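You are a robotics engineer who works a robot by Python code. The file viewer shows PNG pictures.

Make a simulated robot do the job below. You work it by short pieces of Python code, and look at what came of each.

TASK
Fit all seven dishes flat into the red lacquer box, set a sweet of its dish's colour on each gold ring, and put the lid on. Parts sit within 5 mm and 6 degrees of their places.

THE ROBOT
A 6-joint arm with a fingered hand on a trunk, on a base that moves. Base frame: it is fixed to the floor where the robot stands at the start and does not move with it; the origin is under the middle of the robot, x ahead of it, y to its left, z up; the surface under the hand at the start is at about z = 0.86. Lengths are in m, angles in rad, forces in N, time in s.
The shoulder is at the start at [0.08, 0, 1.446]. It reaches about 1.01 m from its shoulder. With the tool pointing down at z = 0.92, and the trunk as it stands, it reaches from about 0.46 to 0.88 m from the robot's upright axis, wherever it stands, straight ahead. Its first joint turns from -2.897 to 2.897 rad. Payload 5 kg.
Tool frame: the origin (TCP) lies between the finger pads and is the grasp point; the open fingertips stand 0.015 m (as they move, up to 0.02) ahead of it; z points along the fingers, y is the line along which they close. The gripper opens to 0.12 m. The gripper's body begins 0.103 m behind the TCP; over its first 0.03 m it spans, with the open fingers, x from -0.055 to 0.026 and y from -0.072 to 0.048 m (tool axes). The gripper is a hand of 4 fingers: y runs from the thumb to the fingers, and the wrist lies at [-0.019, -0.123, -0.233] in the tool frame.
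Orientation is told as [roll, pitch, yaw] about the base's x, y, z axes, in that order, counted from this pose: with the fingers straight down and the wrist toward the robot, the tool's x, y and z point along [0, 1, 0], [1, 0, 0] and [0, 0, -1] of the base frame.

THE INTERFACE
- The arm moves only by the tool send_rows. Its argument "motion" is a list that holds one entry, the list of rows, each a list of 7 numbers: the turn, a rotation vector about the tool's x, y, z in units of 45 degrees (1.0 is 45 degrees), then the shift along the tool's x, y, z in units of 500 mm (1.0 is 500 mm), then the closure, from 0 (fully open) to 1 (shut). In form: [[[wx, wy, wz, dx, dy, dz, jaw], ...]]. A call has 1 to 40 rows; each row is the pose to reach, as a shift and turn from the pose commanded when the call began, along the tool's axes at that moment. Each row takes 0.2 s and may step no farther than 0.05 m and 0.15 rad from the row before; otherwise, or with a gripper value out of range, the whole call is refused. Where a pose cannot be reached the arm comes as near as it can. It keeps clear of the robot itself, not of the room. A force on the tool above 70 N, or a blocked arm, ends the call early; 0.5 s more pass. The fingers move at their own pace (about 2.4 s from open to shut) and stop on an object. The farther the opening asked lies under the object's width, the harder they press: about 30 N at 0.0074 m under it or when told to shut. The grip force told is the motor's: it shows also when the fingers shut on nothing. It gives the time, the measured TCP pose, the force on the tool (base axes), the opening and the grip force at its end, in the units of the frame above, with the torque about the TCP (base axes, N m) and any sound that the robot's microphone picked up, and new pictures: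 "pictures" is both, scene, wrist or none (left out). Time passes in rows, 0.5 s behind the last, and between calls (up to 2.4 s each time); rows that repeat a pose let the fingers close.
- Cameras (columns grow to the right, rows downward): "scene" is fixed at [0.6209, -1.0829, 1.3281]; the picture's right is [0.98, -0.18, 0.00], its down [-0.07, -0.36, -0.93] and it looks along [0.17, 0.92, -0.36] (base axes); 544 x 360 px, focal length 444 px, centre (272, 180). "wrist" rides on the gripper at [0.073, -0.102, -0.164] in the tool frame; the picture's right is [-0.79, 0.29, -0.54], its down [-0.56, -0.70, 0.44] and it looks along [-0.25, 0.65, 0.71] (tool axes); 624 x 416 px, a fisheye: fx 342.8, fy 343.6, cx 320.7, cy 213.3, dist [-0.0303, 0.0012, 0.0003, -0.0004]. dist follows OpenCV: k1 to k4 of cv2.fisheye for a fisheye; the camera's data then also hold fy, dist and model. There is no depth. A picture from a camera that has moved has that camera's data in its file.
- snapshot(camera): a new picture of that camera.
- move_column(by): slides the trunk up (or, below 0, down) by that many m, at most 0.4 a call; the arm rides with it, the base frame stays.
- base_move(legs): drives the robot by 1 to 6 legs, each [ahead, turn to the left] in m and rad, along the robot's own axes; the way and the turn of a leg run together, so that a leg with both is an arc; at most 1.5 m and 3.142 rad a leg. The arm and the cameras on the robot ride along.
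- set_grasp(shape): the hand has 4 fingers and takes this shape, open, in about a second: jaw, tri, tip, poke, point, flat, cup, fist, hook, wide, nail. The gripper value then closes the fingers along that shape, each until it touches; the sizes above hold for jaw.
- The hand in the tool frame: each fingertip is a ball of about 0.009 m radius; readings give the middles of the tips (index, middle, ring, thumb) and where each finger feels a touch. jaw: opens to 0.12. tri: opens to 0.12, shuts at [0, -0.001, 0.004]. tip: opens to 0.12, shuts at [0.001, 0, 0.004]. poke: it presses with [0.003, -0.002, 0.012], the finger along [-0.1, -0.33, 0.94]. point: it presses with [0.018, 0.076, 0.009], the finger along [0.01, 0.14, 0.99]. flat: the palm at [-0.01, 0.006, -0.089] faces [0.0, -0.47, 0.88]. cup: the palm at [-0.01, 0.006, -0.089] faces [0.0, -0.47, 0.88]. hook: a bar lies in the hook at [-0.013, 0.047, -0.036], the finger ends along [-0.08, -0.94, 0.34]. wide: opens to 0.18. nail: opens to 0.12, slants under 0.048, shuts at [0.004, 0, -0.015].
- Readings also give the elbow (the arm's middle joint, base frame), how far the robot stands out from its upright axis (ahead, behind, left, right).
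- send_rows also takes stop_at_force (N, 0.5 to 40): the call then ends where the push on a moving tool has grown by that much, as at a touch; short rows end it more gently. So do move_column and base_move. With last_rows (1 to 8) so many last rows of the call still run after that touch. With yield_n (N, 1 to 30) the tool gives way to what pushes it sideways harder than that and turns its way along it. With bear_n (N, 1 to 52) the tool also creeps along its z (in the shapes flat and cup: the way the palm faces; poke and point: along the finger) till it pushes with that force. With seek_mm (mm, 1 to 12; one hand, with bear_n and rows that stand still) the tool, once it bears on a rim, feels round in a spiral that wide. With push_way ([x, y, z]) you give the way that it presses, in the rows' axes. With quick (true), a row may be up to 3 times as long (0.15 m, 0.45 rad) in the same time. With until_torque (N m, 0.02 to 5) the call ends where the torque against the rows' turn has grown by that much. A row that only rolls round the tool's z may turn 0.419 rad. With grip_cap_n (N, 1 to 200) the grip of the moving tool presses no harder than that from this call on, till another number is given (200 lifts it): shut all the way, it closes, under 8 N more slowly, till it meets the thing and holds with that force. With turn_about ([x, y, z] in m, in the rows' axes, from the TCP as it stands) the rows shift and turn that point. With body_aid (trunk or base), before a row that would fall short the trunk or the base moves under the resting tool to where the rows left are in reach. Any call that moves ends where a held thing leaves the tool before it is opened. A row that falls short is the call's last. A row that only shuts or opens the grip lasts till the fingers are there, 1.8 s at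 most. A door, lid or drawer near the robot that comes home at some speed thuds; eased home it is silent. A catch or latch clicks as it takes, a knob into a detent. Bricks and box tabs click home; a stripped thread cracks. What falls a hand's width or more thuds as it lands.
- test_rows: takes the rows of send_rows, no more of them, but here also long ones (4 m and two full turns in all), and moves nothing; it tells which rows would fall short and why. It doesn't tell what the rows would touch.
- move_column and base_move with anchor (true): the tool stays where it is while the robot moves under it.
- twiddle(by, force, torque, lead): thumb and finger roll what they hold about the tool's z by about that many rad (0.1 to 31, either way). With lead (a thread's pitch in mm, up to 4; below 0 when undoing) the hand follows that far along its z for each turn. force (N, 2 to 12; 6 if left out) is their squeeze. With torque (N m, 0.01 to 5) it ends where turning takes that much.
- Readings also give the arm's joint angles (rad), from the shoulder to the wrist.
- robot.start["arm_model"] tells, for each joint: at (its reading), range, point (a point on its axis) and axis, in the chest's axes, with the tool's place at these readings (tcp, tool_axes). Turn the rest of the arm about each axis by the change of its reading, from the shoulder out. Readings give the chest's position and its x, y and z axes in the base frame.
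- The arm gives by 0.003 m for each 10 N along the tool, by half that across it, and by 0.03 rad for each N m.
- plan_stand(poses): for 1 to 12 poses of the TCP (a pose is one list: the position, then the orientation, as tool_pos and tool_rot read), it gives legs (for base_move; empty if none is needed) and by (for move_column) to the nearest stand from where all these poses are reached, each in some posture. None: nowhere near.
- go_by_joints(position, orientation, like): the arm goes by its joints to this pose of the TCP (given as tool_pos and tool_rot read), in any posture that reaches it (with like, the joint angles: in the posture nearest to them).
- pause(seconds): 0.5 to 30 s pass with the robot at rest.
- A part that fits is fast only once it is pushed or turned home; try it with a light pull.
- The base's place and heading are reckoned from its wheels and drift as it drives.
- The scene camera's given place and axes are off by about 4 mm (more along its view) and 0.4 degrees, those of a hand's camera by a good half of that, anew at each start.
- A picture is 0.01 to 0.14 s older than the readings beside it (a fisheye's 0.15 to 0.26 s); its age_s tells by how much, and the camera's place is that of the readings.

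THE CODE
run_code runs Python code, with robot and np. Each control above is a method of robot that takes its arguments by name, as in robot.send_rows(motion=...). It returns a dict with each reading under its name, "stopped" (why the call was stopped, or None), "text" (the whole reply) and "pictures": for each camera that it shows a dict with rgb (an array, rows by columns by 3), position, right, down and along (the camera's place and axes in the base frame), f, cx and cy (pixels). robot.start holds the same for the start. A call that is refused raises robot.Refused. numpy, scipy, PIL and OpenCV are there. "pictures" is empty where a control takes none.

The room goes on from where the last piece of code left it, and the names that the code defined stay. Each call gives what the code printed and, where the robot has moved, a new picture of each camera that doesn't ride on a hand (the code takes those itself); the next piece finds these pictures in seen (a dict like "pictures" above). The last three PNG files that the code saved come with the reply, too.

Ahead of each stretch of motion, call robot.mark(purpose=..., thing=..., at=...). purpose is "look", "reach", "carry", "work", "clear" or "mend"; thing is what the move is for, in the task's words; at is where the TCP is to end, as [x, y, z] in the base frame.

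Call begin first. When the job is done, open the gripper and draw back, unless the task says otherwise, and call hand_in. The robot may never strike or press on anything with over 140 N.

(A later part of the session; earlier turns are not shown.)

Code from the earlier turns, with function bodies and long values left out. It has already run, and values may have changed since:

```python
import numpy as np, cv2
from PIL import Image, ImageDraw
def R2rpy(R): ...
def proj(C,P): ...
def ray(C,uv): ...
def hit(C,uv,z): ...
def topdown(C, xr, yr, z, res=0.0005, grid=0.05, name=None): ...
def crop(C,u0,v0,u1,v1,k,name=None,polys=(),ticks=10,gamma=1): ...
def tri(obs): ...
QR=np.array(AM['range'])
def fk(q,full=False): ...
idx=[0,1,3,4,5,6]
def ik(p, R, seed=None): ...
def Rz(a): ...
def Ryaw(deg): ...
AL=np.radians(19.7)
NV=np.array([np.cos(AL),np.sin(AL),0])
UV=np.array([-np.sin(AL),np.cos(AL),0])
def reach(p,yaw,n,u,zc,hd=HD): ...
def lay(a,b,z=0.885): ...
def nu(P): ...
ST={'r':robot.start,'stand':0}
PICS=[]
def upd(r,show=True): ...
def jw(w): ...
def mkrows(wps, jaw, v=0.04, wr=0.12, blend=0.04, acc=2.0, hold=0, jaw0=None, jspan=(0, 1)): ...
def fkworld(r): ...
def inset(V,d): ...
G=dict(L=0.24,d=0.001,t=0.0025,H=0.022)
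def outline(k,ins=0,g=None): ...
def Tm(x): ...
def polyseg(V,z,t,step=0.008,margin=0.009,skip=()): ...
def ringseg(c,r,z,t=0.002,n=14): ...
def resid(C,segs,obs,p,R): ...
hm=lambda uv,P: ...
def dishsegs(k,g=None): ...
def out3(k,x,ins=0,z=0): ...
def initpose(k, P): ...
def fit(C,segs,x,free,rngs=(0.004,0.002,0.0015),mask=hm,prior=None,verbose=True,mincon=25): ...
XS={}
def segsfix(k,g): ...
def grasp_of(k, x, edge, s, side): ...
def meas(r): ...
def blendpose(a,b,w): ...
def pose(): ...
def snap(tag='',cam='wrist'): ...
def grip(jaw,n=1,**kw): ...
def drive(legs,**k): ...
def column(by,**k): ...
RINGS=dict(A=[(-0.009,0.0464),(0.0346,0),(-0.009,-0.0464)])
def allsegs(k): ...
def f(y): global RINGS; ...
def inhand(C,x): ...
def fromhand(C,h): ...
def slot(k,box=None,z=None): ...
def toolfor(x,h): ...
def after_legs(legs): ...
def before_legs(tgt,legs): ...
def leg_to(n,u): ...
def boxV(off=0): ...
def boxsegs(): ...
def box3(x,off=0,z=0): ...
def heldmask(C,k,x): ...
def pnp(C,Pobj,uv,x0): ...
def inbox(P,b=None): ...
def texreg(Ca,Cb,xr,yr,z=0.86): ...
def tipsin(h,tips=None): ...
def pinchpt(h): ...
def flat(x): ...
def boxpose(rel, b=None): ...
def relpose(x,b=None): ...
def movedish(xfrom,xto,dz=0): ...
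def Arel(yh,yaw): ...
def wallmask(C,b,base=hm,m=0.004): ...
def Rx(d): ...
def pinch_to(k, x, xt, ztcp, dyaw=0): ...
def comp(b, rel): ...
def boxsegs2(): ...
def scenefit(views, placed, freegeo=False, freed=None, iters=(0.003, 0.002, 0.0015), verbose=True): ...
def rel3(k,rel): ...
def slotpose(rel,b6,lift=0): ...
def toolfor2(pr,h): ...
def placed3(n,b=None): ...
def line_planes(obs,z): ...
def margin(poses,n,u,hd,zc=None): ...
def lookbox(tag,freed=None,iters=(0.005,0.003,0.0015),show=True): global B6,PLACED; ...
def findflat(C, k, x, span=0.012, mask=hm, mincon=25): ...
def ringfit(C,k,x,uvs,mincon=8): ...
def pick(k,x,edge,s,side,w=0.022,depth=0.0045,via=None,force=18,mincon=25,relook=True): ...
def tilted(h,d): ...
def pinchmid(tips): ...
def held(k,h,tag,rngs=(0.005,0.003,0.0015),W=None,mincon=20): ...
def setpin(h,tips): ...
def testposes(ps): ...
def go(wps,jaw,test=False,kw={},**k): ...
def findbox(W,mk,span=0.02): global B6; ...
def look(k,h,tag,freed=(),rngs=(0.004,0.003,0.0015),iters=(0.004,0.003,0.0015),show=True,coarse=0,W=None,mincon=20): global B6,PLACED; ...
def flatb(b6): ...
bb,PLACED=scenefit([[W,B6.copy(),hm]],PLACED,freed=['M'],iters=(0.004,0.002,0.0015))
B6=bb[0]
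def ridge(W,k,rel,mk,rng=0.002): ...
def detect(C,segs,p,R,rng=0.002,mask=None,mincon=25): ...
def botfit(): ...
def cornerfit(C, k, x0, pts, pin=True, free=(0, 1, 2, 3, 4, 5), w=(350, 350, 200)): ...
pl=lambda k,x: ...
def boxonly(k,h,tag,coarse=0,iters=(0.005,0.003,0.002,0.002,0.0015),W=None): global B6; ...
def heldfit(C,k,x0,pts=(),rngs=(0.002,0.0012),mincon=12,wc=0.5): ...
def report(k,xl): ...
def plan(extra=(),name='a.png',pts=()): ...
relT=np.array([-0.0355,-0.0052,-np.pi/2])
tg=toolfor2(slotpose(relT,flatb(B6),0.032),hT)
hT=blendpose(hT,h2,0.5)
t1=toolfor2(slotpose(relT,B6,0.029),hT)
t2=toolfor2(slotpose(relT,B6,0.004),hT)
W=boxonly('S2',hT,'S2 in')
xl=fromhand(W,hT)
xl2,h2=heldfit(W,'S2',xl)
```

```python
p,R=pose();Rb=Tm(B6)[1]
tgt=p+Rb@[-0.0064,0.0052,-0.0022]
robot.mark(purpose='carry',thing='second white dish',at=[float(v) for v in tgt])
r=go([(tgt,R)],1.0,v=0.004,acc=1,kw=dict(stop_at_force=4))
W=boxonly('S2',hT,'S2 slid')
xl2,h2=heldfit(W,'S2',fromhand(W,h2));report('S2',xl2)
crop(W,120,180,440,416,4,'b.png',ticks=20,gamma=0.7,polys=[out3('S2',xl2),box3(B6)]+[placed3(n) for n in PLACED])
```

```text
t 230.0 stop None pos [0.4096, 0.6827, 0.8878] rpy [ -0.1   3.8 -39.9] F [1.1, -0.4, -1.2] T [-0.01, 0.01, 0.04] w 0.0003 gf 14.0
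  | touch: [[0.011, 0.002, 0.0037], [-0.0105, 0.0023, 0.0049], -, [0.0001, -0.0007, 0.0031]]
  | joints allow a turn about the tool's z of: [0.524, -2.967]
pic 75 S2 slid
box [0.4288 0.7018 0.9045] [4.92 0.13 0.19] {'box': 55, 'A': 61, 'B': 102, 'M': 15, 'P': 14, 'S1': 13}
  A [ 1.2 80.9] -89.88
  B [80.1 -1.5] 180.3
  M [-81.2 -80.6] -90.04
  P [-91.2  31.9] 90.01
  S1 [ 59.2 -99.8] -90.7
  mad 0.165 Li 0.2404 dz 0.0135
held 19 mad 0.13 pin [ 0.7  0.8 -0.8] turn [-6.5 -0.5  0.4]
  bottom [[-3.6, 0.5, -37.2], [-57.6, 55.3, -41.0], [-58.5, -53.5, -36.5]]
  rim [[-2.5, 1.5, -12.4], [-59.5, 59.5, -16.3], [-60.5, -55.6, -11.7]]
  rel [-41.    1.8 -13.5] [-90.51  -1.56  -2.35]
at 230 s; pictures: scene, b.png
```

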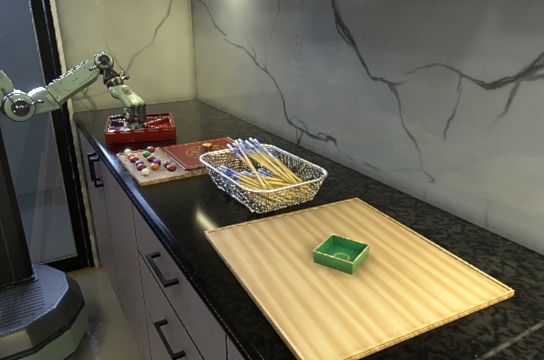

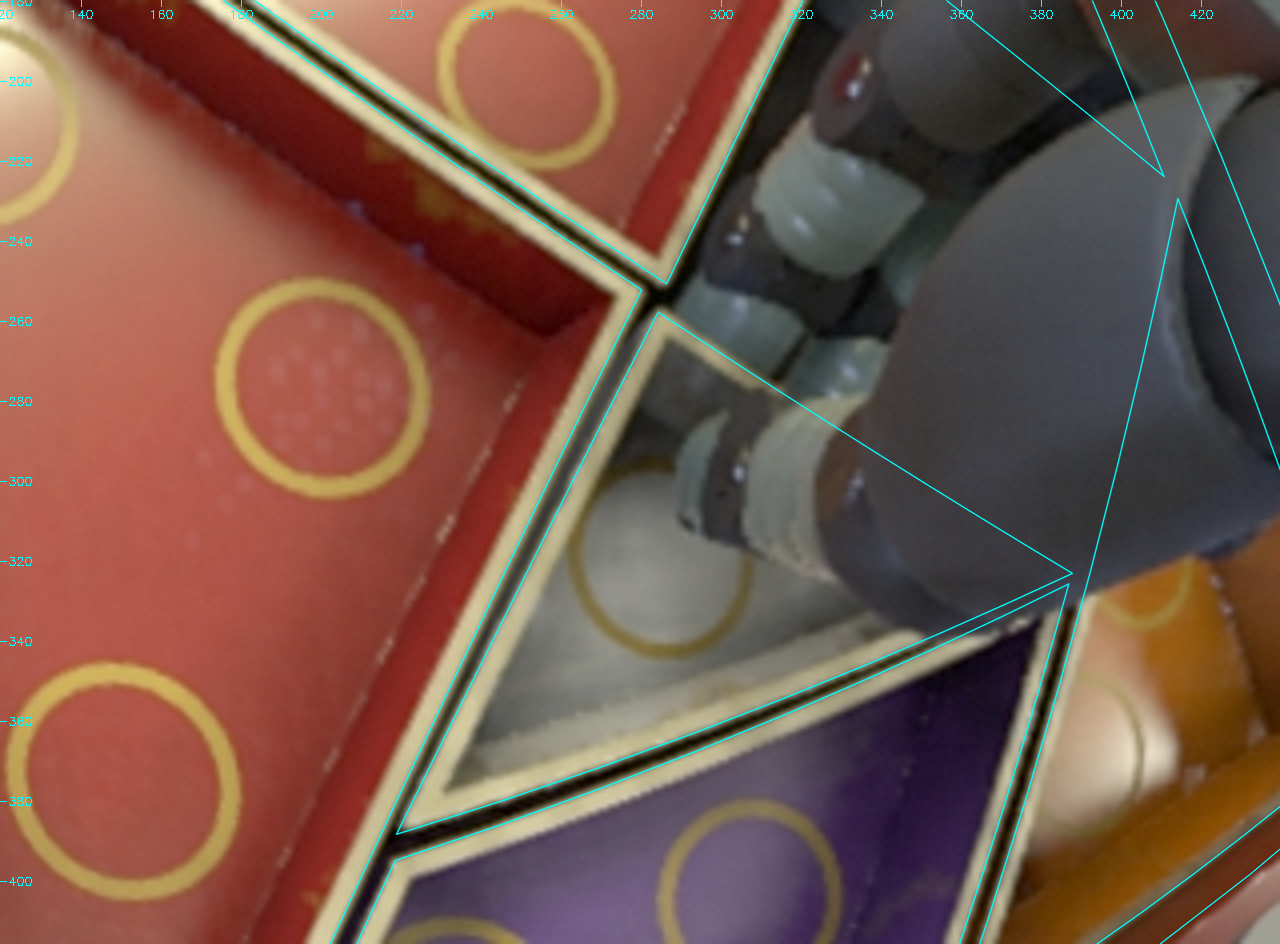

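```python
p,R=pose()
robot.mark(purpose='clear',thing='second white dish',at=[float(p[0]),float(p[1]),0.965])
grip(jw(0.014),1)
go([(p+[0,0,0.03],R),(np.r_[p[:2]+Rb[:2,:2]@[0.008,-0.008],0.965],Ryaw(-36))],jw(0.014),v=0.025,blend=0.02,kw=dict(stop_at_force=5))
PLACED['S2']=('S2',np.array([-0.041,0.0018,-np.pi/2]))
W=lookbox('after S2')
```

```text
t 231.5 stop None pos [0.4097, 0.6828, 0.8876] rpy [ -0.1   4.  -39.8] F [-0.6, 0.7, -0.2] T [-0.03, 0.0, -0.01] w 0.0132 gf 0.0
  | mean force: [0.01, -0.16, 0.15]
  | joints allow a turn about the tool's z of: [0.524, -2.967]
tips [[0.0118, 0.0153, 0.0037], [-0.0112, 0.0168, 0.005], [-0.0327, -0.0087, -0.0654], [0.0001, -0.0182, 0.0041]]
t 235.0 stop None pos [0.4163, 0.6762, 0.9642] rpy [ -0.1   0.3 -36.1] F [1.0, -0.4, 0.6] T [-0.02, 0.02, 0.04] w 0.0132 gf 0.0
  | joints allow a turn about the tool's z of: [0.349, -2.443]
pic 76 after S2
box [0.4301 0.7014 0.9093] [ 4.96  0.09 -0.17] {'box': 51, 'A': 71, 'B': 102, 'M': 25, 'P': 24, 'S1': 14, 'S2': 39}
  A [ 1.6 80.8] -90.0
  B [80.4 -1.3] 180.3
  M [-80.7 -80.4] -89.69
  P [-90.9  31.9] 89.8
  S1 [ 59.5 -99.9] -90.47
  S2 [-40.9   1.7] -90.82
  mad 0.117 Li 0.2404 dz 0.0135
at 235 s; pictures: scene, b.png
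```

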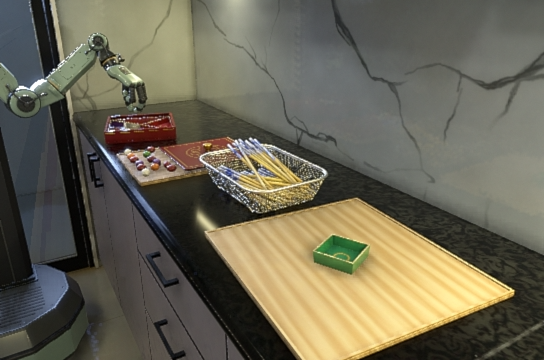

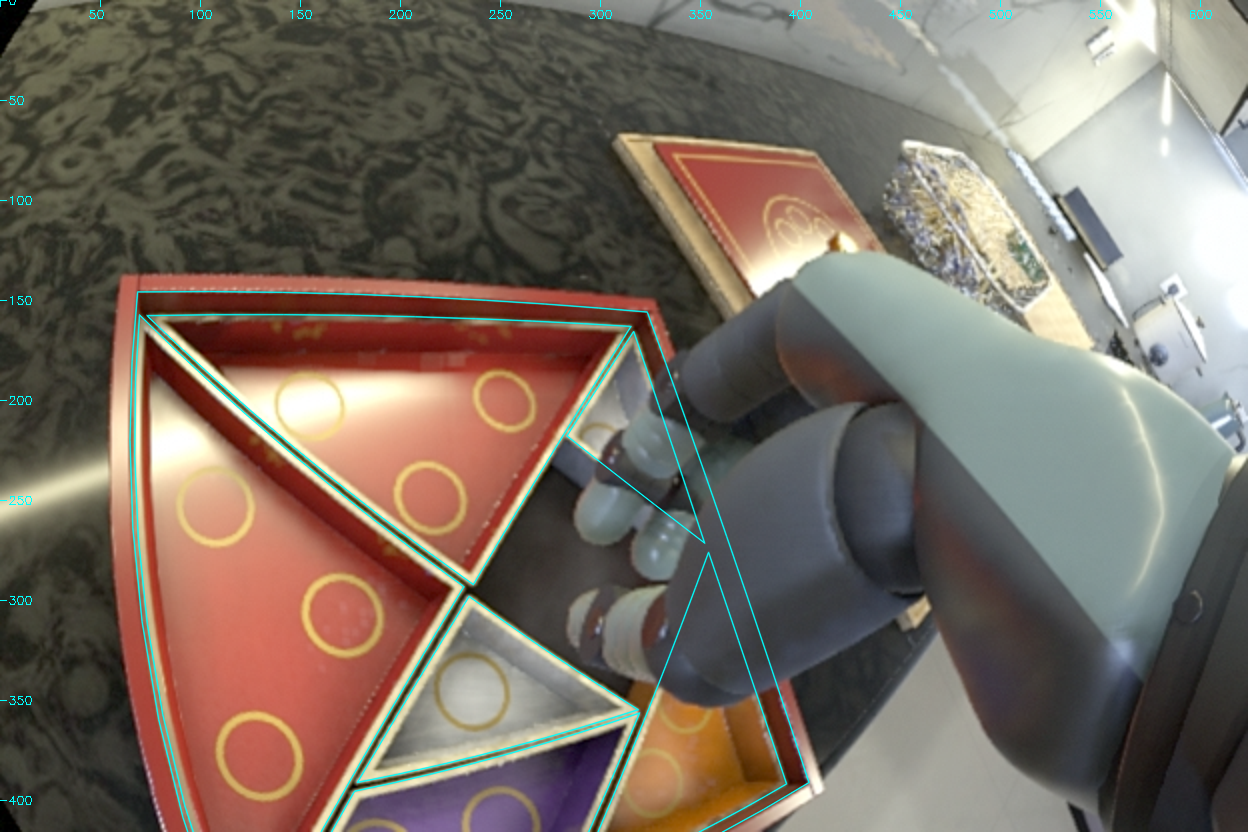

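```python
xQ=XS['Q']+[0.001,-0.012,0,0]
for e in range(4): print(e,grasp_of('Q',xQ,e,0.040,'T'))
print(nu(xQ[:3]), np.degrees(AL))
x,y,h=ST['r']['robot x, y, heading'];print(nu([x,y,0]),np.degrees(h-AL))
PQ,yq=[grasp_of('Q',xQ,e,0.040,'T') for e in range(4) if abs(grasp_of('Q',xQ,e,0.04,'T')[1]-46)<10][0]
for n_,u_ in [(0.035,-0.45),(0.05,-0.45),(0.05,-0.5),(0.05,-0.55)]:
  for zc in (1.37,1.42):
    print(n_,u_,zc,margin([(np.r_[PQ[:2],z],Ryaw(yq)) for z in (0.887,1.0)],n_,u_,AL-np.pi/2,zc))
PB=np.array([0.461,0.672])
for n_,u_ in [(0.035,0.4),(0.0,0.4),(0.0,0.35),(-0.03,0.38)]:
  for zc in (1.37,1.42):
    print(n_,u_,zc,margin([(np.r_[PB,z],Ryaw(50)) for z in (0.89,1.0)],n_,u_,AL-np.pi/2,zc))
crop(PICS[55],0,0,624,416,2,'a.png',ticks=50,gamma=0.8)
S=snap('scene',cam='scene');crop(S,95,105,245,195,8,'b.png',ticks=10)
```

```text
0 (array([ 0.92301802, -0.39931266,  0.889     ]), np.float64(-43.67695184908323))
1 (array([ 0.92195553, -0.34250403,  0.889     ]), np.float64(46.32304815091677))
2 (array([ 0.8651469 , -0.34356652,  0.889     ]), np.float64(136.32304815091678))
3 (array([ 0.86620939, -0.40037515,  0.889     ]), np.float64(-133.67695184908322))
[ 0.71654178 -0.65109039  0.889     ] 19.7
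[0.0355157  0.57413143 0.        ] -88.79871009277727
0.035 -0.45 1.37 ok(el1.04 j5-1.29 j6-0.8) ok(el1.23 j5-1.53 j6-0.6)
0.035 -0.45 1.42 ok(el0.89 j5-1.16 j6-0.8) ok(el1.16 j5-1.43 j6-0.7)
0.05 -0.45 1.37 ok(el1.12 j5-1.32 j6-0.8) ok(el1.31 j5-1.57 j6-0.6)
0.05 -0.45 1.42 ok(el0.99 j5-1.20 j6-0.8) ok(el1.24 j5-1.47 j6-0.7)
0.05 -0.5 1.37 ok(el1.19 j5-1.32 j6-0.7) ok(el1.37 j5-1.57 j6-0.6)
0.05 -0.5 1.42 ok(el1.06 j5-1.20 j6-0.7) ok(el1.30 j5-1.46 j6-0.6)
0.05 -0.55 1.37 ok(el1.23 j5-1.31 j6-0.6) ok(el1.41 j5-1.56 j6-0.5)
0.05 -0.55 1.42 ok(el1.11 j5-1.18 j6-0.6) ok(el1.34 j5-1.46 j6-0.5)
0.035 0.4 1.37 ok(el1.55 j5-1.39 j6-0.4) ok(el1.70 j5-1.65 j6-0.3)
0.035 0.4 1.42 ok(el1.45 j5-1.26 j6-0.4) ok(el1.65 j5-1.54 j6-0.3)
0.0 0.4 1.37 ok(el1.41 j5-1.33 j6-0.4) ok(el1.57 j5-1.59 j6-0.3)
0.0 0.4 1.42 ok(el1.30 j5-1.21 j6-0.4) ok(el1.51 j5-1.48 j6-0.3)
0.0 0.35 1.37 ok(el1.37 j5-1.30 j6-0.3) ok(el1.53 j5-1.56 j6-0.2)
0.0 0.35 1.42 ok(el1.26 j5-1.17 j6-0.3) ok(el1.47 j5-1.44 j6-0.3)
-0.03 0.38 1.37 ok(el1.26 j5-1.26 j6-0.4) ok(el1.42 j5-1.52 j6-0.3)
-0.03 0.38 1.42 ok(el1.14 j5-1.13 j6-0.4) ok(el1.36 j5-1.41 j6-0.3)
pic 77 scene
at 235 s; pictures: a.png, b.png
```

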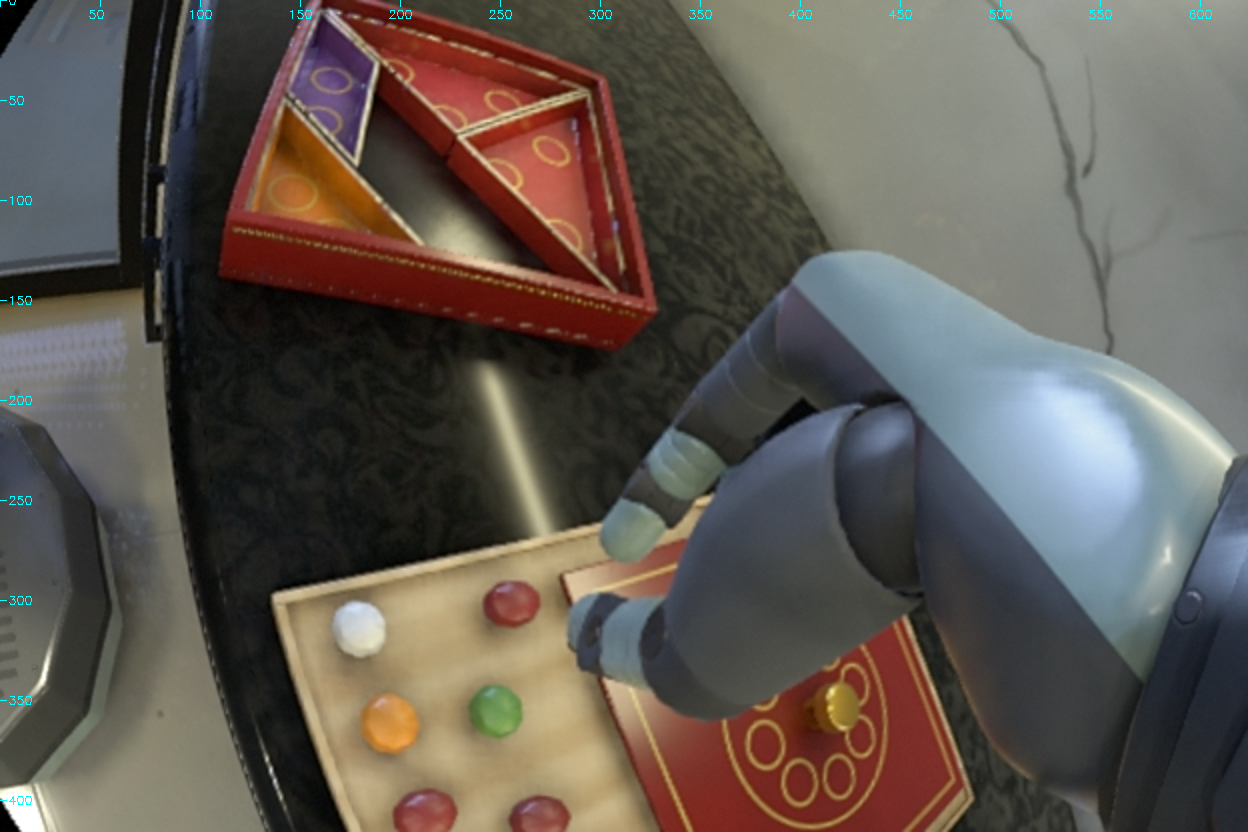

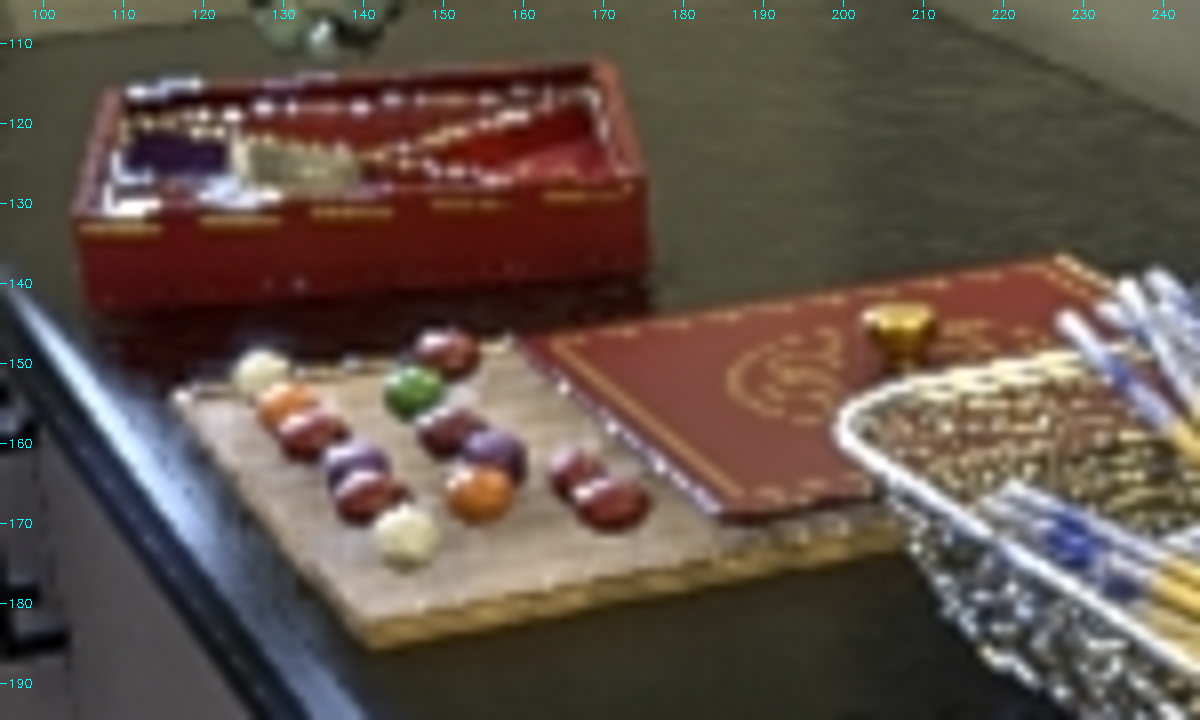

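```python
legs=leg_to(0.048,-0.46);print(legs)
hov=(np.r_[PQ[:2]+[-0.004,-0.004],0.998],Ryaw(yq))
pre=before_legs(hov,legs);print(pre[0],nu(pre[0]))
robot.mark(purpose='reach',thing='green dish',at=[float(PQ[0]),float(PQ[1]),0.887])
p,R=pose()
mid=blendpose((p,R),pre,0.35);mid[0][2]=0.995
go([mid,pre],jw(0.022),v=0.04,wr=0.13,jaw0=ST['jaw'])
drive(legs)
W=snap('Q hover')
xq=findflat(W,'Q',xQ,span=0.02)
print(xq,np.degrees(xq[3]))
crop(W,0,0,624,416,2,'b.png',ticks=50,gamma=0.8,polys=[out3('Q',xq)])
```

```text
[[1.034220418420281, -0.017789580197824957]]
[0.55623539 0.63564764 0.998     ] [0.73795304 0.41093922 0.998     ]
t 238.2 stop None pos [0.5569, 0.6387, 0.9991] rpy [-0.2 -0.1 47.6] F [0.7, -0.3, 0.0] T [-0.01, 0.01, -0.01] w 0.0199 gf 0.0
  | joints allow a turn about the tool's z of: [2.443, -0.873]
t 243.8 stop None pos [0.9318, -0.3007, 0.9996] rpy [ 0.  -0.2 48.2] F [-0.1, 0.5, 1.3] T [0.04, 0.03, 0.02] w 0.0199 gf 0.0
base n,u,head [ 0.0691 -0.4453] -88.34 q [-1.299, 0.754, 0.0, 1.323, 0.417, -1.567, -0.63]
pic 78 Q hover
[ 0.8991 -0.3726  0.889 ] [90.73] n 25 mad px 0.11 edges mm {-1: (8, -0.22), 0: (2, 0.64), 1: (8, 0.07), 2: (7, 0.22)}
[ 0.89908253 -0.37258963  0.889       1.58359845] 90.73350767863042
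at 244 s; pictures: scene, b.png
```

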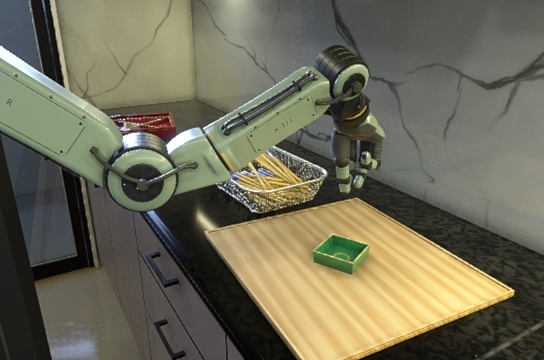

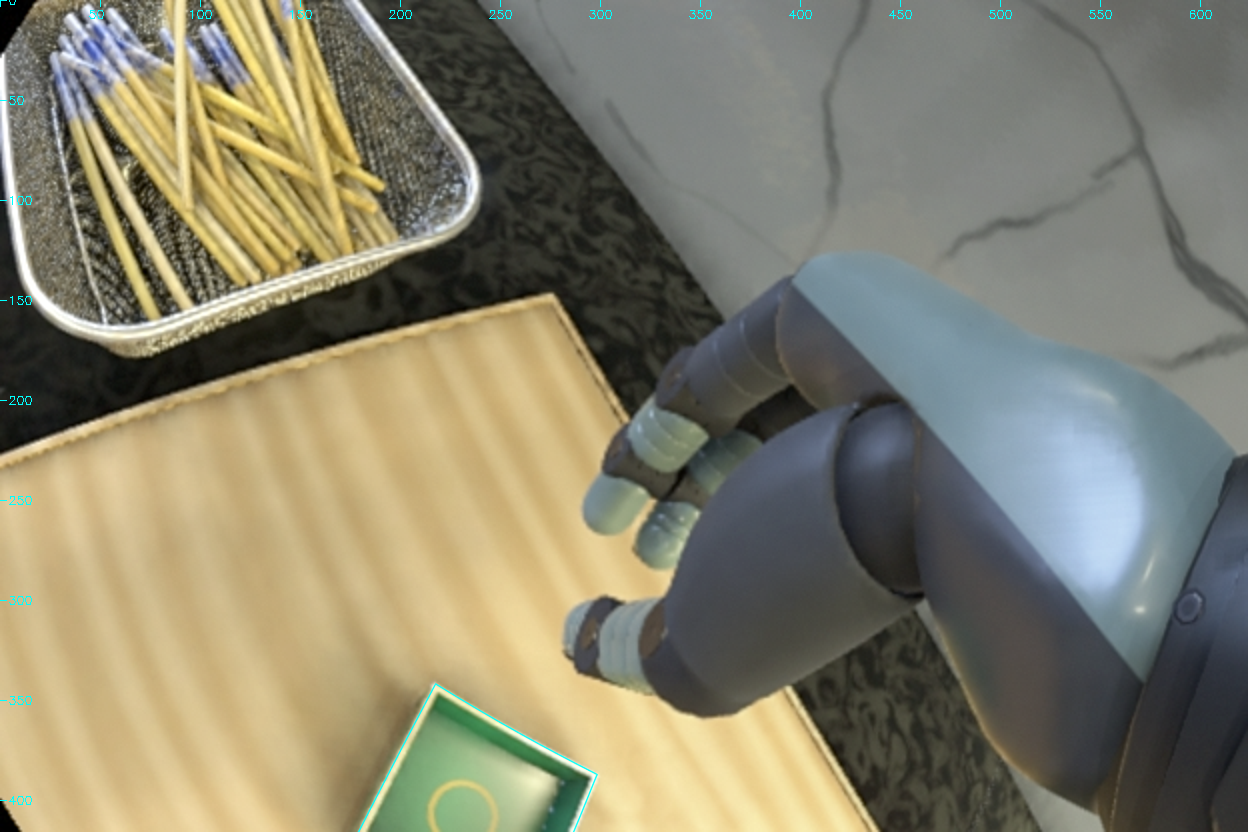

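```python
P_,_=grasp_of('Q',xq,1,0.0405,'T')
robot.mark(purpose='reach',thing='green dish',at=[float(P_[0]),float(P_[1]),0.8875])
xq2,hQ=pick('Q',xq,1,0.0405,'T',w=0.022,depth=0.0015,force=18)
W=PICS[-1]
crop(W,120,180,440,416,4,'b.png',ticks=20,gamma=0.8,polys=[out3('Q',xq2)])
```

```text
t 245.3 stop None pos [0.9284, -0.3431, 0.9074] rpy [ 0.1  0.  45.9] F [-0.5, 0.2, -1.1] T [-0.01, -0.02, 0.0] w 0.0199 gf 0.0
  | joints allow a turn about the tool's z of: [2.269, -0.873]
pic 79 low Q
[ 0.8946 -0.3709  0.889 ] [90.71] n 29 mad px 0.34 edges mm {-1: (14, -0.22), 1: (3, -1.15), 2: (8, -0.12), 3: (4, -0.37)}
t 246.6 stop None pos [0.9215, -0.3425, 0.889] rpy [ 0.1  0.  45.9] F [0.5, -0.3, 1.0] T [-0.05, 0.05, 0.02] w 0.0199 gf 0.1
  | touch: [-, -, -, [0.0046, -0.0253, 0.0157]]
  | joints allow a turn about the tool's z of: [2.269, -0.873]
t 247.7 stop None pos [0.922, -0.3418, 0.8874] rpy [ 0.1  0.  45.9] F [0.1, 1.2, 0.6] T [0.03, -0.02, 0.02] w 0.0007 gf 18.0
  | mean force: [0.22, 0.3, 0.72]
  | touch: [[0.0107, 0.0029, 0.0053], [-0.01, 0.0033, 0.0045], -, [0.0014, -0.0013, 0.0052]]
  | joints allow a turn about the tool's z of: [2.269, -0.873]
tips [[0.0115, 0.0112, 0.0047], [-0.0109, 0.0111, 0.0046], [-0.0327, -0.0087, -0.0654], [-0.0004, -0.0083, 0.0034]]
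pic 80 gripped Q
[ 0.8962 -0.3724  0.889 ] [90.94] n 26 mad px 0.36 edges mm {-1: (10, -0.01), 0: (4, 0.92), 1: (1, 0.96), 2: (8, 0.18), 3: (3, 0.24)}
[[0.0456, -0.0255, -0.0056], [0.0297, -0.0412, -0.0055], [0.0234, -0.0201, -0.0043]]
at 248 s; pictures: scene, b.png
```

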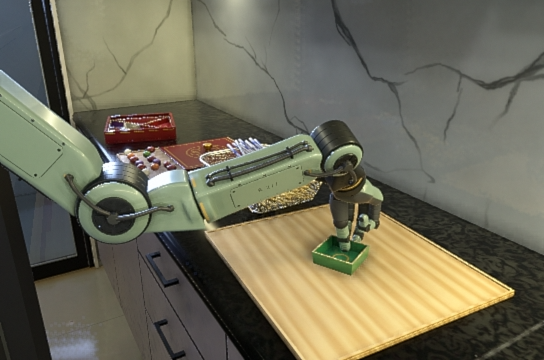

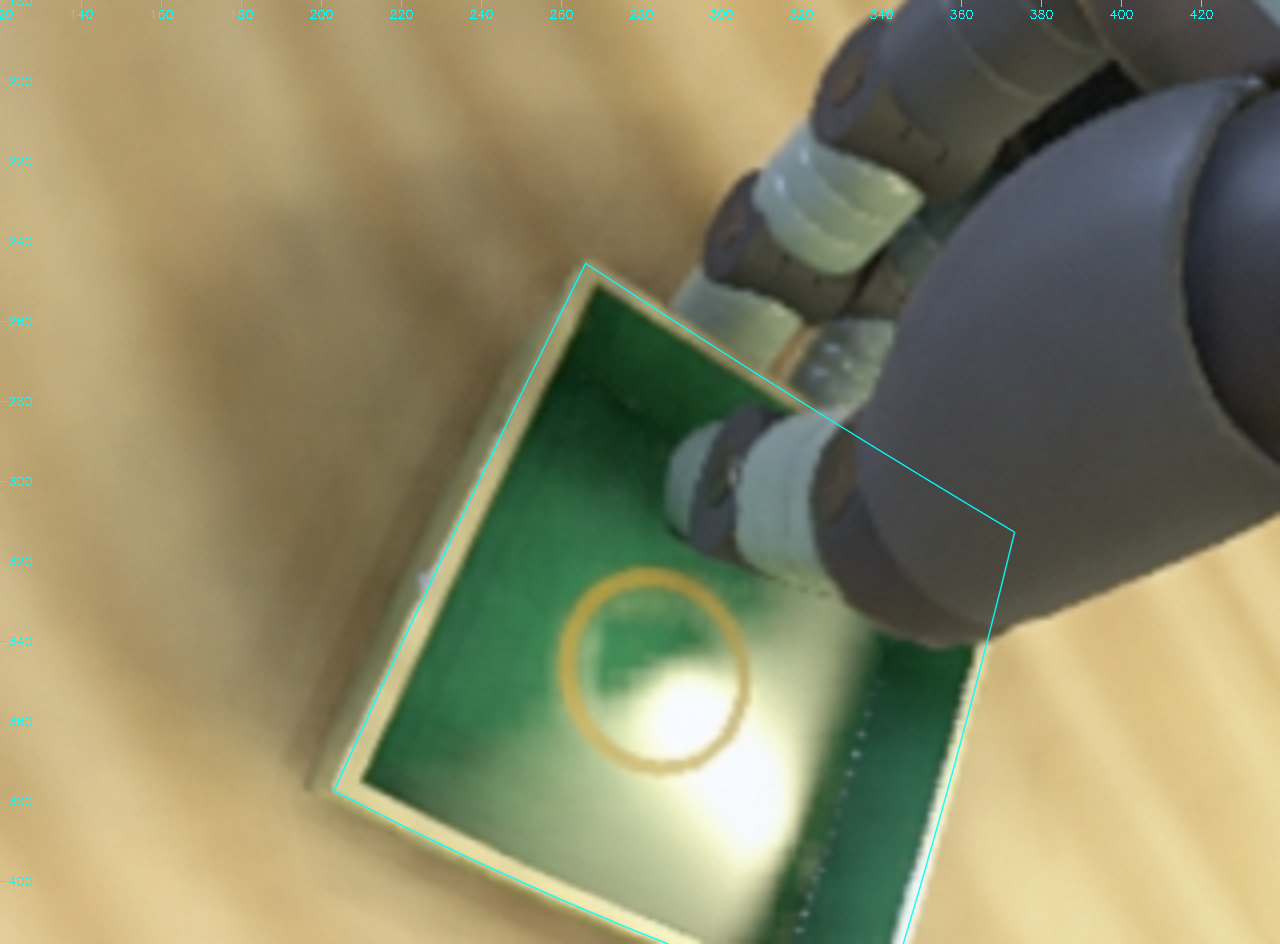

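```python
x3,o=fit(W,allsegs('Q'),xq2,[0,1,2,3],rngs=(0.004,0.002,0.0015),mincon=20)
hQ=inhand(W,x3);print(tipsin(hQ).tolist());setpin(hQ,W['tips'])
p,R=pose()
robot.mark(purpose='carry',thing='green dish',at=[0.461,0.672,0.90])
go([(p+[0,0,0.035],R)],1.0,v=0.008,acc=2)
W,xl,hQ1=held('Q',tilted(hQ,-4),'Q lifted')
print(np.round(xl[:3],4),np.degrees(xl[3:]))
crop(W,120,180,440,416,4,'b.png',ticks=20,gamma=0.8,polys=[out3('Q',xl)])
```

```text
[ 0.8954 -0.3724  0.8912] [90.7] n 26 mad px 0.08 edges mm {-1: (10, 0.07), 0: (4, -0.04), 1: (1, 0.01), 2: (8, -0.01), 3: (3, 0.05)}
[[0.0457, -0.0261, -0.0078], [0.0298, -0.0419, -0.0077], [0.0235, -0.0208, -0.0065]]
t 249.6 stop None pos [0.9224, -0.3433, 0.9224] rpy [ 0.1 -0.1 45.9] F [0.6, 0.2, -1.4] T [0.03, -0.02, -0.01] w 0.0 gf 18.1
  | touch: [[0.0123, 0.0011, 0.0043], [-0.0112, 0.0023, 0.0042], -, [0.0012, -0.0006, 0.0028]]
  | joints allow a turn about the tool's z of: [2.443, -0.873]
pic 81 Q lifted
[ 0.8949 -0.3744  0.922 ] [91.49  5.26 -3.68] n 25 mad px 0.05 edges mm {-1: (10, 0.01), 0: (4, -0.01), 2: (8, 0.03), 3: (3, -0.01)}
  in hand turn [-6.3  1.  -0.8] pin drift [-0.3  1.  -0.3]
[ 0.8949 -0.3744  0.922 ] [91.49440081  5.26432443 -3.6756576 ]
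at 250 s; pictures: scene, b.png
```

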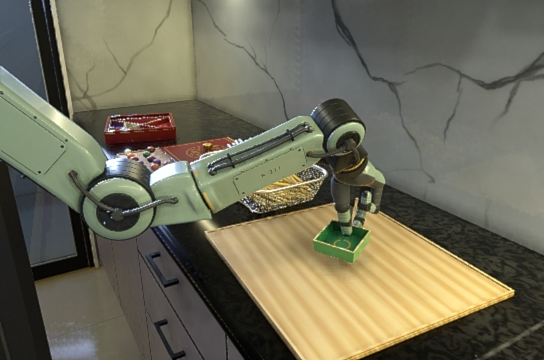

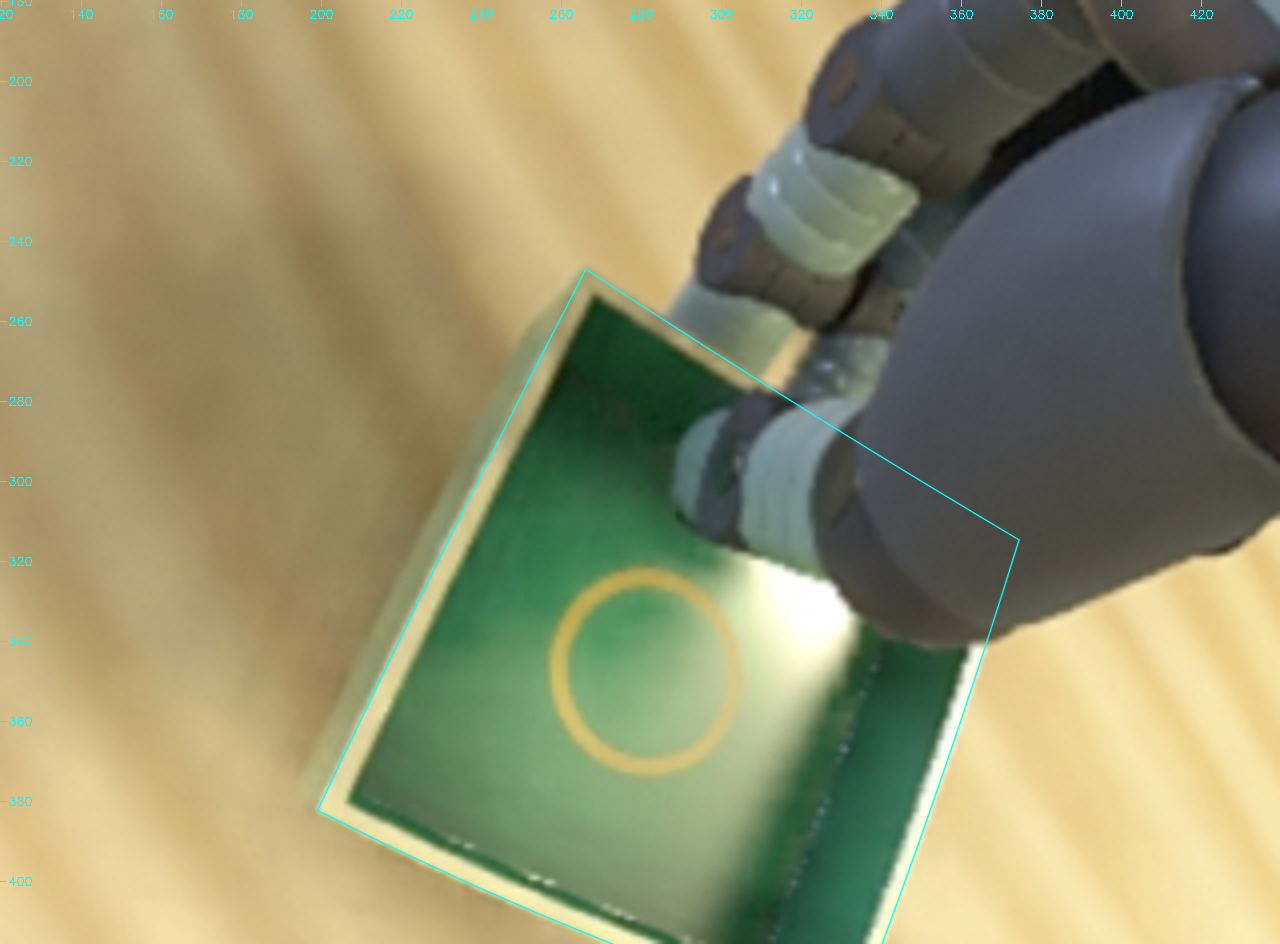

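```python
hQ=hQ1
S=PICS[77]
pix={'w1':(127.5,151.3),'o1':(130.5,155.3),'r1':(133.5,158.7),'p1':(139,162.7),'r2':(140.5,166.7),'w2':(145.3,171.7),'r3':(150.5,148.6),'g':(146.3,153.5),'r4':(151,158.5),'p2':(156.3,161.5),'o2':(154.5,166),'r5':(166.8,163.7),'r6':(170.7,167.5)}
SW0={k:hit(S,np.array(v,float),0.876) for k,v in pix.items()}
for k,v in SW0.items(): print(k,np.round(v,3),np.round(nu(v),3))
WS=PICS[55]
for k,uv in {'w1':(179.5,314),'o1':(195,361.5),'r1':(212.5,407),'r3':(255.5,301.5),'g':(247.5,355.5),'r4':(270,409)}.items():
    print(k,np.round(hit(WS,np.array(uv,float),0.876),3))
print(WS['position'],WS['tips'])
crop(WS,150,270,310,416,7,'a.png',ticks=10,gamma=0.9)
print([ (i,C.get('tag')) for i,C in enumerate(PICS)])
```

```text
w1 [0.405 0.4   0.876] [0.516 0.24  0.876]
o1 [0.419 0.354 0.876] [0.514 0.192 0.876]
r1 [0.432 0.316 0.876] [0.514 0.152 0.876]
p1 [0.453 0.273 0.876] [0.519 0.104 0.876]
r2 [0.461 0.234 0.876] [0.513 0.065 0.876]
w2 [0.479 0.186 0.876] [0.514 0.014 0.876]
r3 [0.478 0.417 0.876] [0.591 0.232 0.876]
g [0.468 0.364 0.876] [0.564 0.185 0.876]
r4 [0.487 0.308 0.876] [0.562 0.126 0.876]
p2 [0.505 0.275 0.876] [0.568 0.089 0.876]
o2 [0.502 0.233 0.876] [0.551 0.05  0.876]
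r5 [0.538 0.248 0.876] [0.59  0.052 0.876]
r6 [0.551 0.21  0.876] [0.589 0.012 0.876]
w1 [0.41  0.383 0.876]
o1 [0.425 0.344 0.876]
r1 [0.439 0.304 0.876]
r3 [0.482 0.403 0.876]
g [0.473 0.352 0.876]
r4 [0.491 0.302 0.876]
[0.3602163  0.32274431 1.16519384] [[ 0.0016  0.0166  0.0045]
 [-0.011  -0.0051 -0.0559]
 [-0.0329 -0.0082 -0.0657]
 [ 0.0006 -0.0182  0.0026]]
[(0, 'after turn'), (1, 'after drive'), (2, 'hover R1'), (3, 'low R1'), (4, 'gripped R1'), (5, 'lifted R1'), (6, 'lifted'), (7, 'A over box'), (8, 'A over box 2'), (9, 'A low'), (10, 'A low'), (11, 'A mid'), (12, 'A down'), (13, 'A'), (14, 'A eased'), (15, 'A drawn'), (16, 'A flat'), (17, 'A near'), (18, 'A near2'), (19, 'A home'), (20, 'after A'), (21, 'hover R2'), (22, 'low R2'), (23, ''), (24, 'touch R2'), (25, 'low R2b'), (26, 'gripped R2'), (27, 'B lifted'), (28, 'B over box'), (29, 'B low'), (30, 'B down'), (31, 'B flat'), (32, 'after B'), (33, 'hover M'), (34, 'low M'), (35, 'gripped M'), (36, 'M carried'), (37, 'M over box'), (38, 'M low'), (39, 'M down'), (40, 'M regrip'), (41, 'M slid'), (42, 'after M'), (43, 'hover P'), (44, 'low P'), (45, 'gripped P'), (46, 'P lifted'), (47, ''), (48, 'P wait'), (49, 'P swung'), (50, 'P over box'), (51, 'P low'), (52, 'P down'), (53, 'P home'), (54, 'after P'), (55, 'over sweets'), (56, 'hover S1'), (57, 'low S1'), (58, 'gripped S1'), (59, 'S1 lifted'), (60, ''), (61, 'S1 swung'), (62, 'S1 over box'), (63, 'S1 low'), (64, 'S1 down'), (65, 'S1 home'), (66, 'after S1'), (67, 'hover S2'), (68, 'low S2'), (69, 'gripped S2'), (70, 'S2 lifted'), (71, 'S2 over box'), (72, 'S2 hover again'), (73, 'S2 low'), (74, 'S2 in'), (75, 'S2 slid'), (76, 'after S2'), (77, 'scene'), (78, 'Q hover'), (79, 'low Q'), (80, 'gripped Q'), (81, 'Q lifted')]
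at 250 s; pictures: a.png
```

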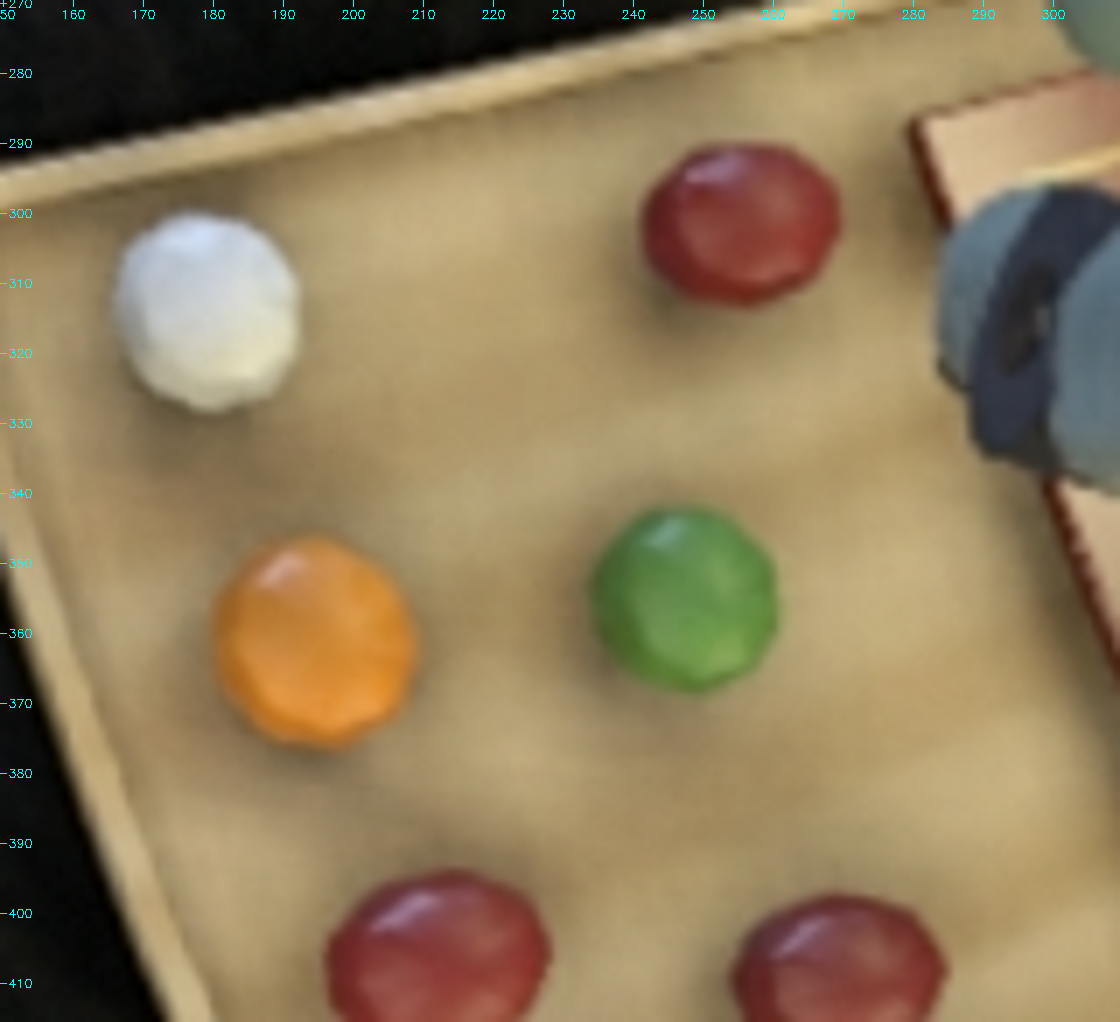

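```python
print(QR)
tests={'w1':SW0['w1'],'w2':SW0['w2'],'r6':SW0['r6'],'boxM':np.array([0.35,0.60,0.88]),'boxA':np.array([0.38,0.79,0.88]),'boxB':np.array([0.52,0.75,0.88]),'knob':np.array([0.665,0.354,0.895])}
def mg(p,R,n,u,hd,zc):
    c=NV*n+UV*u+[0,0,zc];Rb=Rz(hd);q,e=ik(Rb.T@(np.array(p)-c),Rb.T@R);return q,e
for (n_,u_) in [(0.03,0.38),(0.0,0.38),(-0.03,0.36)]:
    print('stand',n_,u_)
    for k,P in tests.items():
        s=''
        for yaw in (-90,-60,-30,0,30,60,90,120):
            ok=True;worst=9
            for z in (0.88,0.95):
                q,e=mg(np.r_[P[:2],z],Ryaw(yaw)@Rx(-15),n_,u_,AL-np.pi/2,1.37);ok&=e<1e-3;worst=min(worst,np.min(np.minimum(q-QR[:,0],QR[:,1]-q)[idx]))
            s+=' %4d:%s%.2f(%.1f,%.1f)'%(yaw,'+' if ok else 'X',worst,q[0],q[1])
        print(' ',k.ljust(5),s)
print(Ryaw(0)@Rx(-15))
```

```text
[[-2.86234  2.86234]
 [-1.15192  2.16421]
 [ 0.       0.     ]
 [ 0.03491  2.56563]
 [-2.86234  2.86234]
 [-2.00713  2.00713]
 [-3.00197  3.00197]]
stand 0.03 0.38
  w1      -90:X0.00(-1.8,0.4)  -60:+0.04(-1.8,0.3)  -30:+0.37(-1.7,0.1)    0:+0.28(-1.5,-0.0)   30:+0.33(-1.2,0.0)   60:+0.32(-1.1,0.2)   90:+0.02(-1.1,0.4)  120:X0.00(-1.2,0.5)
  w2      -90:+0.05(-1.4,0.5)  -60:+0.37(-1.3,0.3)  -30:+0.49(-1.1,0.1)    0:+0.50(-0.9,0.1)   30:+0.46(-0.7,0.3)   60:+0.17(-0.7,0.5)   90:X0.00(-0.8,0.7)  120:X0.00(-0.9,1.2)
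  r6      -90:+0.11(-1.4,0.7)  -60:+0.42(-1.3,0.4)  -30:+0.68(-1.2,0.3)    0:+0.70(-1.0,0.3)   30:+0.57(-0.9,0.4)   60:+0.30(-0.8,0.6)   90:X0.10(-0.8,0.9)  120:X0.02(-0.9,1.2)
  boxM    -90:X0.00(-2.1,1.2)  -60:X0.00(-2.2,0.4)  -30:+0.15(-2.2,0.3)    0:+0.46(-2.1,0.1)   30:+0.36(-1.9,0.0)   60:+0.46(-1.6,0.1)   90:+0.29(-1.5,0.3)  120:+0.00(-1.5,0.5)
  boxA    -90:X0.00(-2.2,1.2)  -60:X0.16(-2.3,1.2)  -30:+0.23(-2.3,0.7)    0:+0.52(-2.3,0.5)   30:+0.73(-2.1,0.4)   60:+0.79(-1.9,0.4)   90:+0.59(-1.8,0.5)  120:+0.35(-1.8,0.8)
  boxB    -90:X0.14(-2.1,1.2)  -60:X0.17(-2.1,1.2)  -30:+0.46(-2.1,0.9)    0:+0.74(-2.0,0.6)   30:+0.92(-1.9,0.5)   60:+0.87(-1.7,0.6)   90:+0.58(-1.7,0.8)  120:X0.17(-1.6,1.2)
  knob    -90:X0.17(-1.5,1.2)  -60:+0.48(-1.5,0.8)  -30:+0.75(-1.5,0.6)    0:+0.91(-1.3,0.5)   30:+0.83(-1.2,0.6)   60:+0.57(-1.1,0.9)   90:X0.17(-1.1,1.2)  120:X0.17(-1.1,1.2)
stand 0.0 0.38
  w1      -90:X0.00(-1.8,0.5)  -60:+0.07(-1.8,0.3)  -30:+0.40(-1.7,0.1)    0:+0.36(-1.5,0.0)   30:+0.41(-1.3,0.1)   60:+0.35(-1.1,0.2)   90:+0.06(-1.1,0.4)  120:X0.00(-1.2,0.7)
  w2      -90:+0.07(-1.4,0.5)  -60:+0.38(-1.3,0.3)  -30:+0.57(-1.2,0.2)    0:+0.58(-0.9,0.2)   30:+0.50(-0.8,0.3)   60:+0.22(-0.8,0.5)   90:X0.00(-0.8,0.8)  120:X0.00(-0.9,1.2)
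  r6      -90:+0.15(-1.4,0.7)  -60:+0.44(-1.4,0.5)  -30:+0.71(-1.2,0.4)    0:+0.78(-1.0,0.3)   30:+0.61(-0.9,0.5)   60:+0.36(-0.8,0.7)   90:X0.17(-0.9,1.2)  120:X0.07(-0.9,1.2)
  boxM    -90:X0.00(-2.1,1.2)  -60:X0.00(-2.1,0.5)  -30:+0.19(-2.2,0.3)    0:+0.51(-2.1,0.2)   30:+0.44(-1.8,0.1)   60:+0.55(-1.6,0.2)   90:+0.31(-1.5,0.4)  120:+0.03(-1.5,0.6)
  boxA    -90:X0.02(-2.2,1.2)  -60:X0.17(-2.3,1.2)  -30:+0.30(-2.3,0.8)    0:+0.57(-2.2,0.6)   30:+0.76(-2.1,0.4)   60:+0.82(-1.9,0.5)   90:+0.63(-1.8,0.6)  120:+0.17(-1.8,0.9)
  boxB    -90:X0.17(-2.1,1.2)  -60:X0.17(-2.1,1.2)  -30:X0.17(-2.1,1.0)    0:+0.80(-2.0,0.7)   30:+0.98(-1.9,0.6)   60:+0.92(-1.7,0.7)   90:X0.17(-1.6,1.0)  120:X0.17(-1.6,1.2)
  knob    -90:X0.17(-1.5,1.2)  -60:X0.17(-1.5,0.9)  -30:+0.80(-1.5,0.7)    0:+0.96(-1.3,0.6)   30:+0.90(-1.2,0.7)   60:X0.17(-1.1,1.0)   90:X0.17(-1.1,1.2)  120:X0.17(-1.1,1.2)
stand -0.03 0.36
  w1      -90:X0.00(-1.8,0.6)  -60:+0.07(-1.8,0.4)  -30:+0.39(-1.8,0.2)    0:+0.44(-1.6,0.1)   30:+0.48(-1.3,0.1)   60:+0.41(-1.2,0.3)   90:+0.12(-1.2,0.5)  120:X0.00(-1.2,0.8)
  w2      -90:+0.07(-1.4,0.6)  -60:+0.37(-1.4,0.4)  -30:+0.64(-1.2,0.2)    0:+0.62(-1.0,0.2)   30:+0.55(-0.9,0.4)   60:+0.28(-0.8,0.6)   90:+0.04(-0.8,0.8)  120:X0.00(-0.9,1.2)
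  r6      -90:+0.17(-1.4,0.8)  -60:+0.44(-1.4,0.6)  -30:+0.71(-1.3,0.4)    0:+0.81(-1.1,0.4)   30:+0.66(-1.0,0.5)   60:+0.42(-0.9,0.7)   90:X0.17(-0.9,1.2)  120:X0.11(-1.0,1.2)
  boxM    -90:X0.00(-2.1,1.2)  -60:X0.00(-2.2,0.6)  -30:+0.22(-2.2,0.4)    0:+0.53(-2.1,0.2)   30:+0.54(-1.9,0.2)   60:+0.62(-1.7,0.2)   90:+0.37(-1.6,0.4)  120:+0.09(-1.6,0.7)
  boxA    -90:X0.06(-2.2,1.2)  -60:X0.17(-2.3,1.2)  -30:X0.17(-2.3,1.0)    0:+0.62(-2.2,0.6)   30:+0.76(-2.1,0.5)   60:+0.88(-1.9,0.5)   90:+0.70(-1.8,0.7)  120:X0.17(-1.8,1.2)
  boxB    -90:X0.17(-2.1,1.2)  -60:X0.17(-2.1,1.2)  -30:X0.17(-2.1,1.2)    0:+0.67(-2.0,0.8)   30:+0.93(-1.9,0.7)   60:+0.72(-1.8,0.8)   90:X0.17(-1.7,1.2)  120:X0.17(-1.7,1.2)
  knob    -90:X0.17(-1.6,1.2)  -60:X0.17(-1.6,1.2)  -30:+0.83(-1.5,0.8)    0:+1.01(-1.4,0.7)   30:+0.86(-1.2,0.7)   60:X0.17(-1.1,1.2)   90:X0.17(-1.1,1.2)  120:X0.17(-1.2,1.2)
[[ 0.          0.96592583  0.25881905]
 [ 1.          0.          0.        ]
 [ 0.          0.25881905 -0.96592583]]
at 250 s; pictures: none, as the robot has not moved
```

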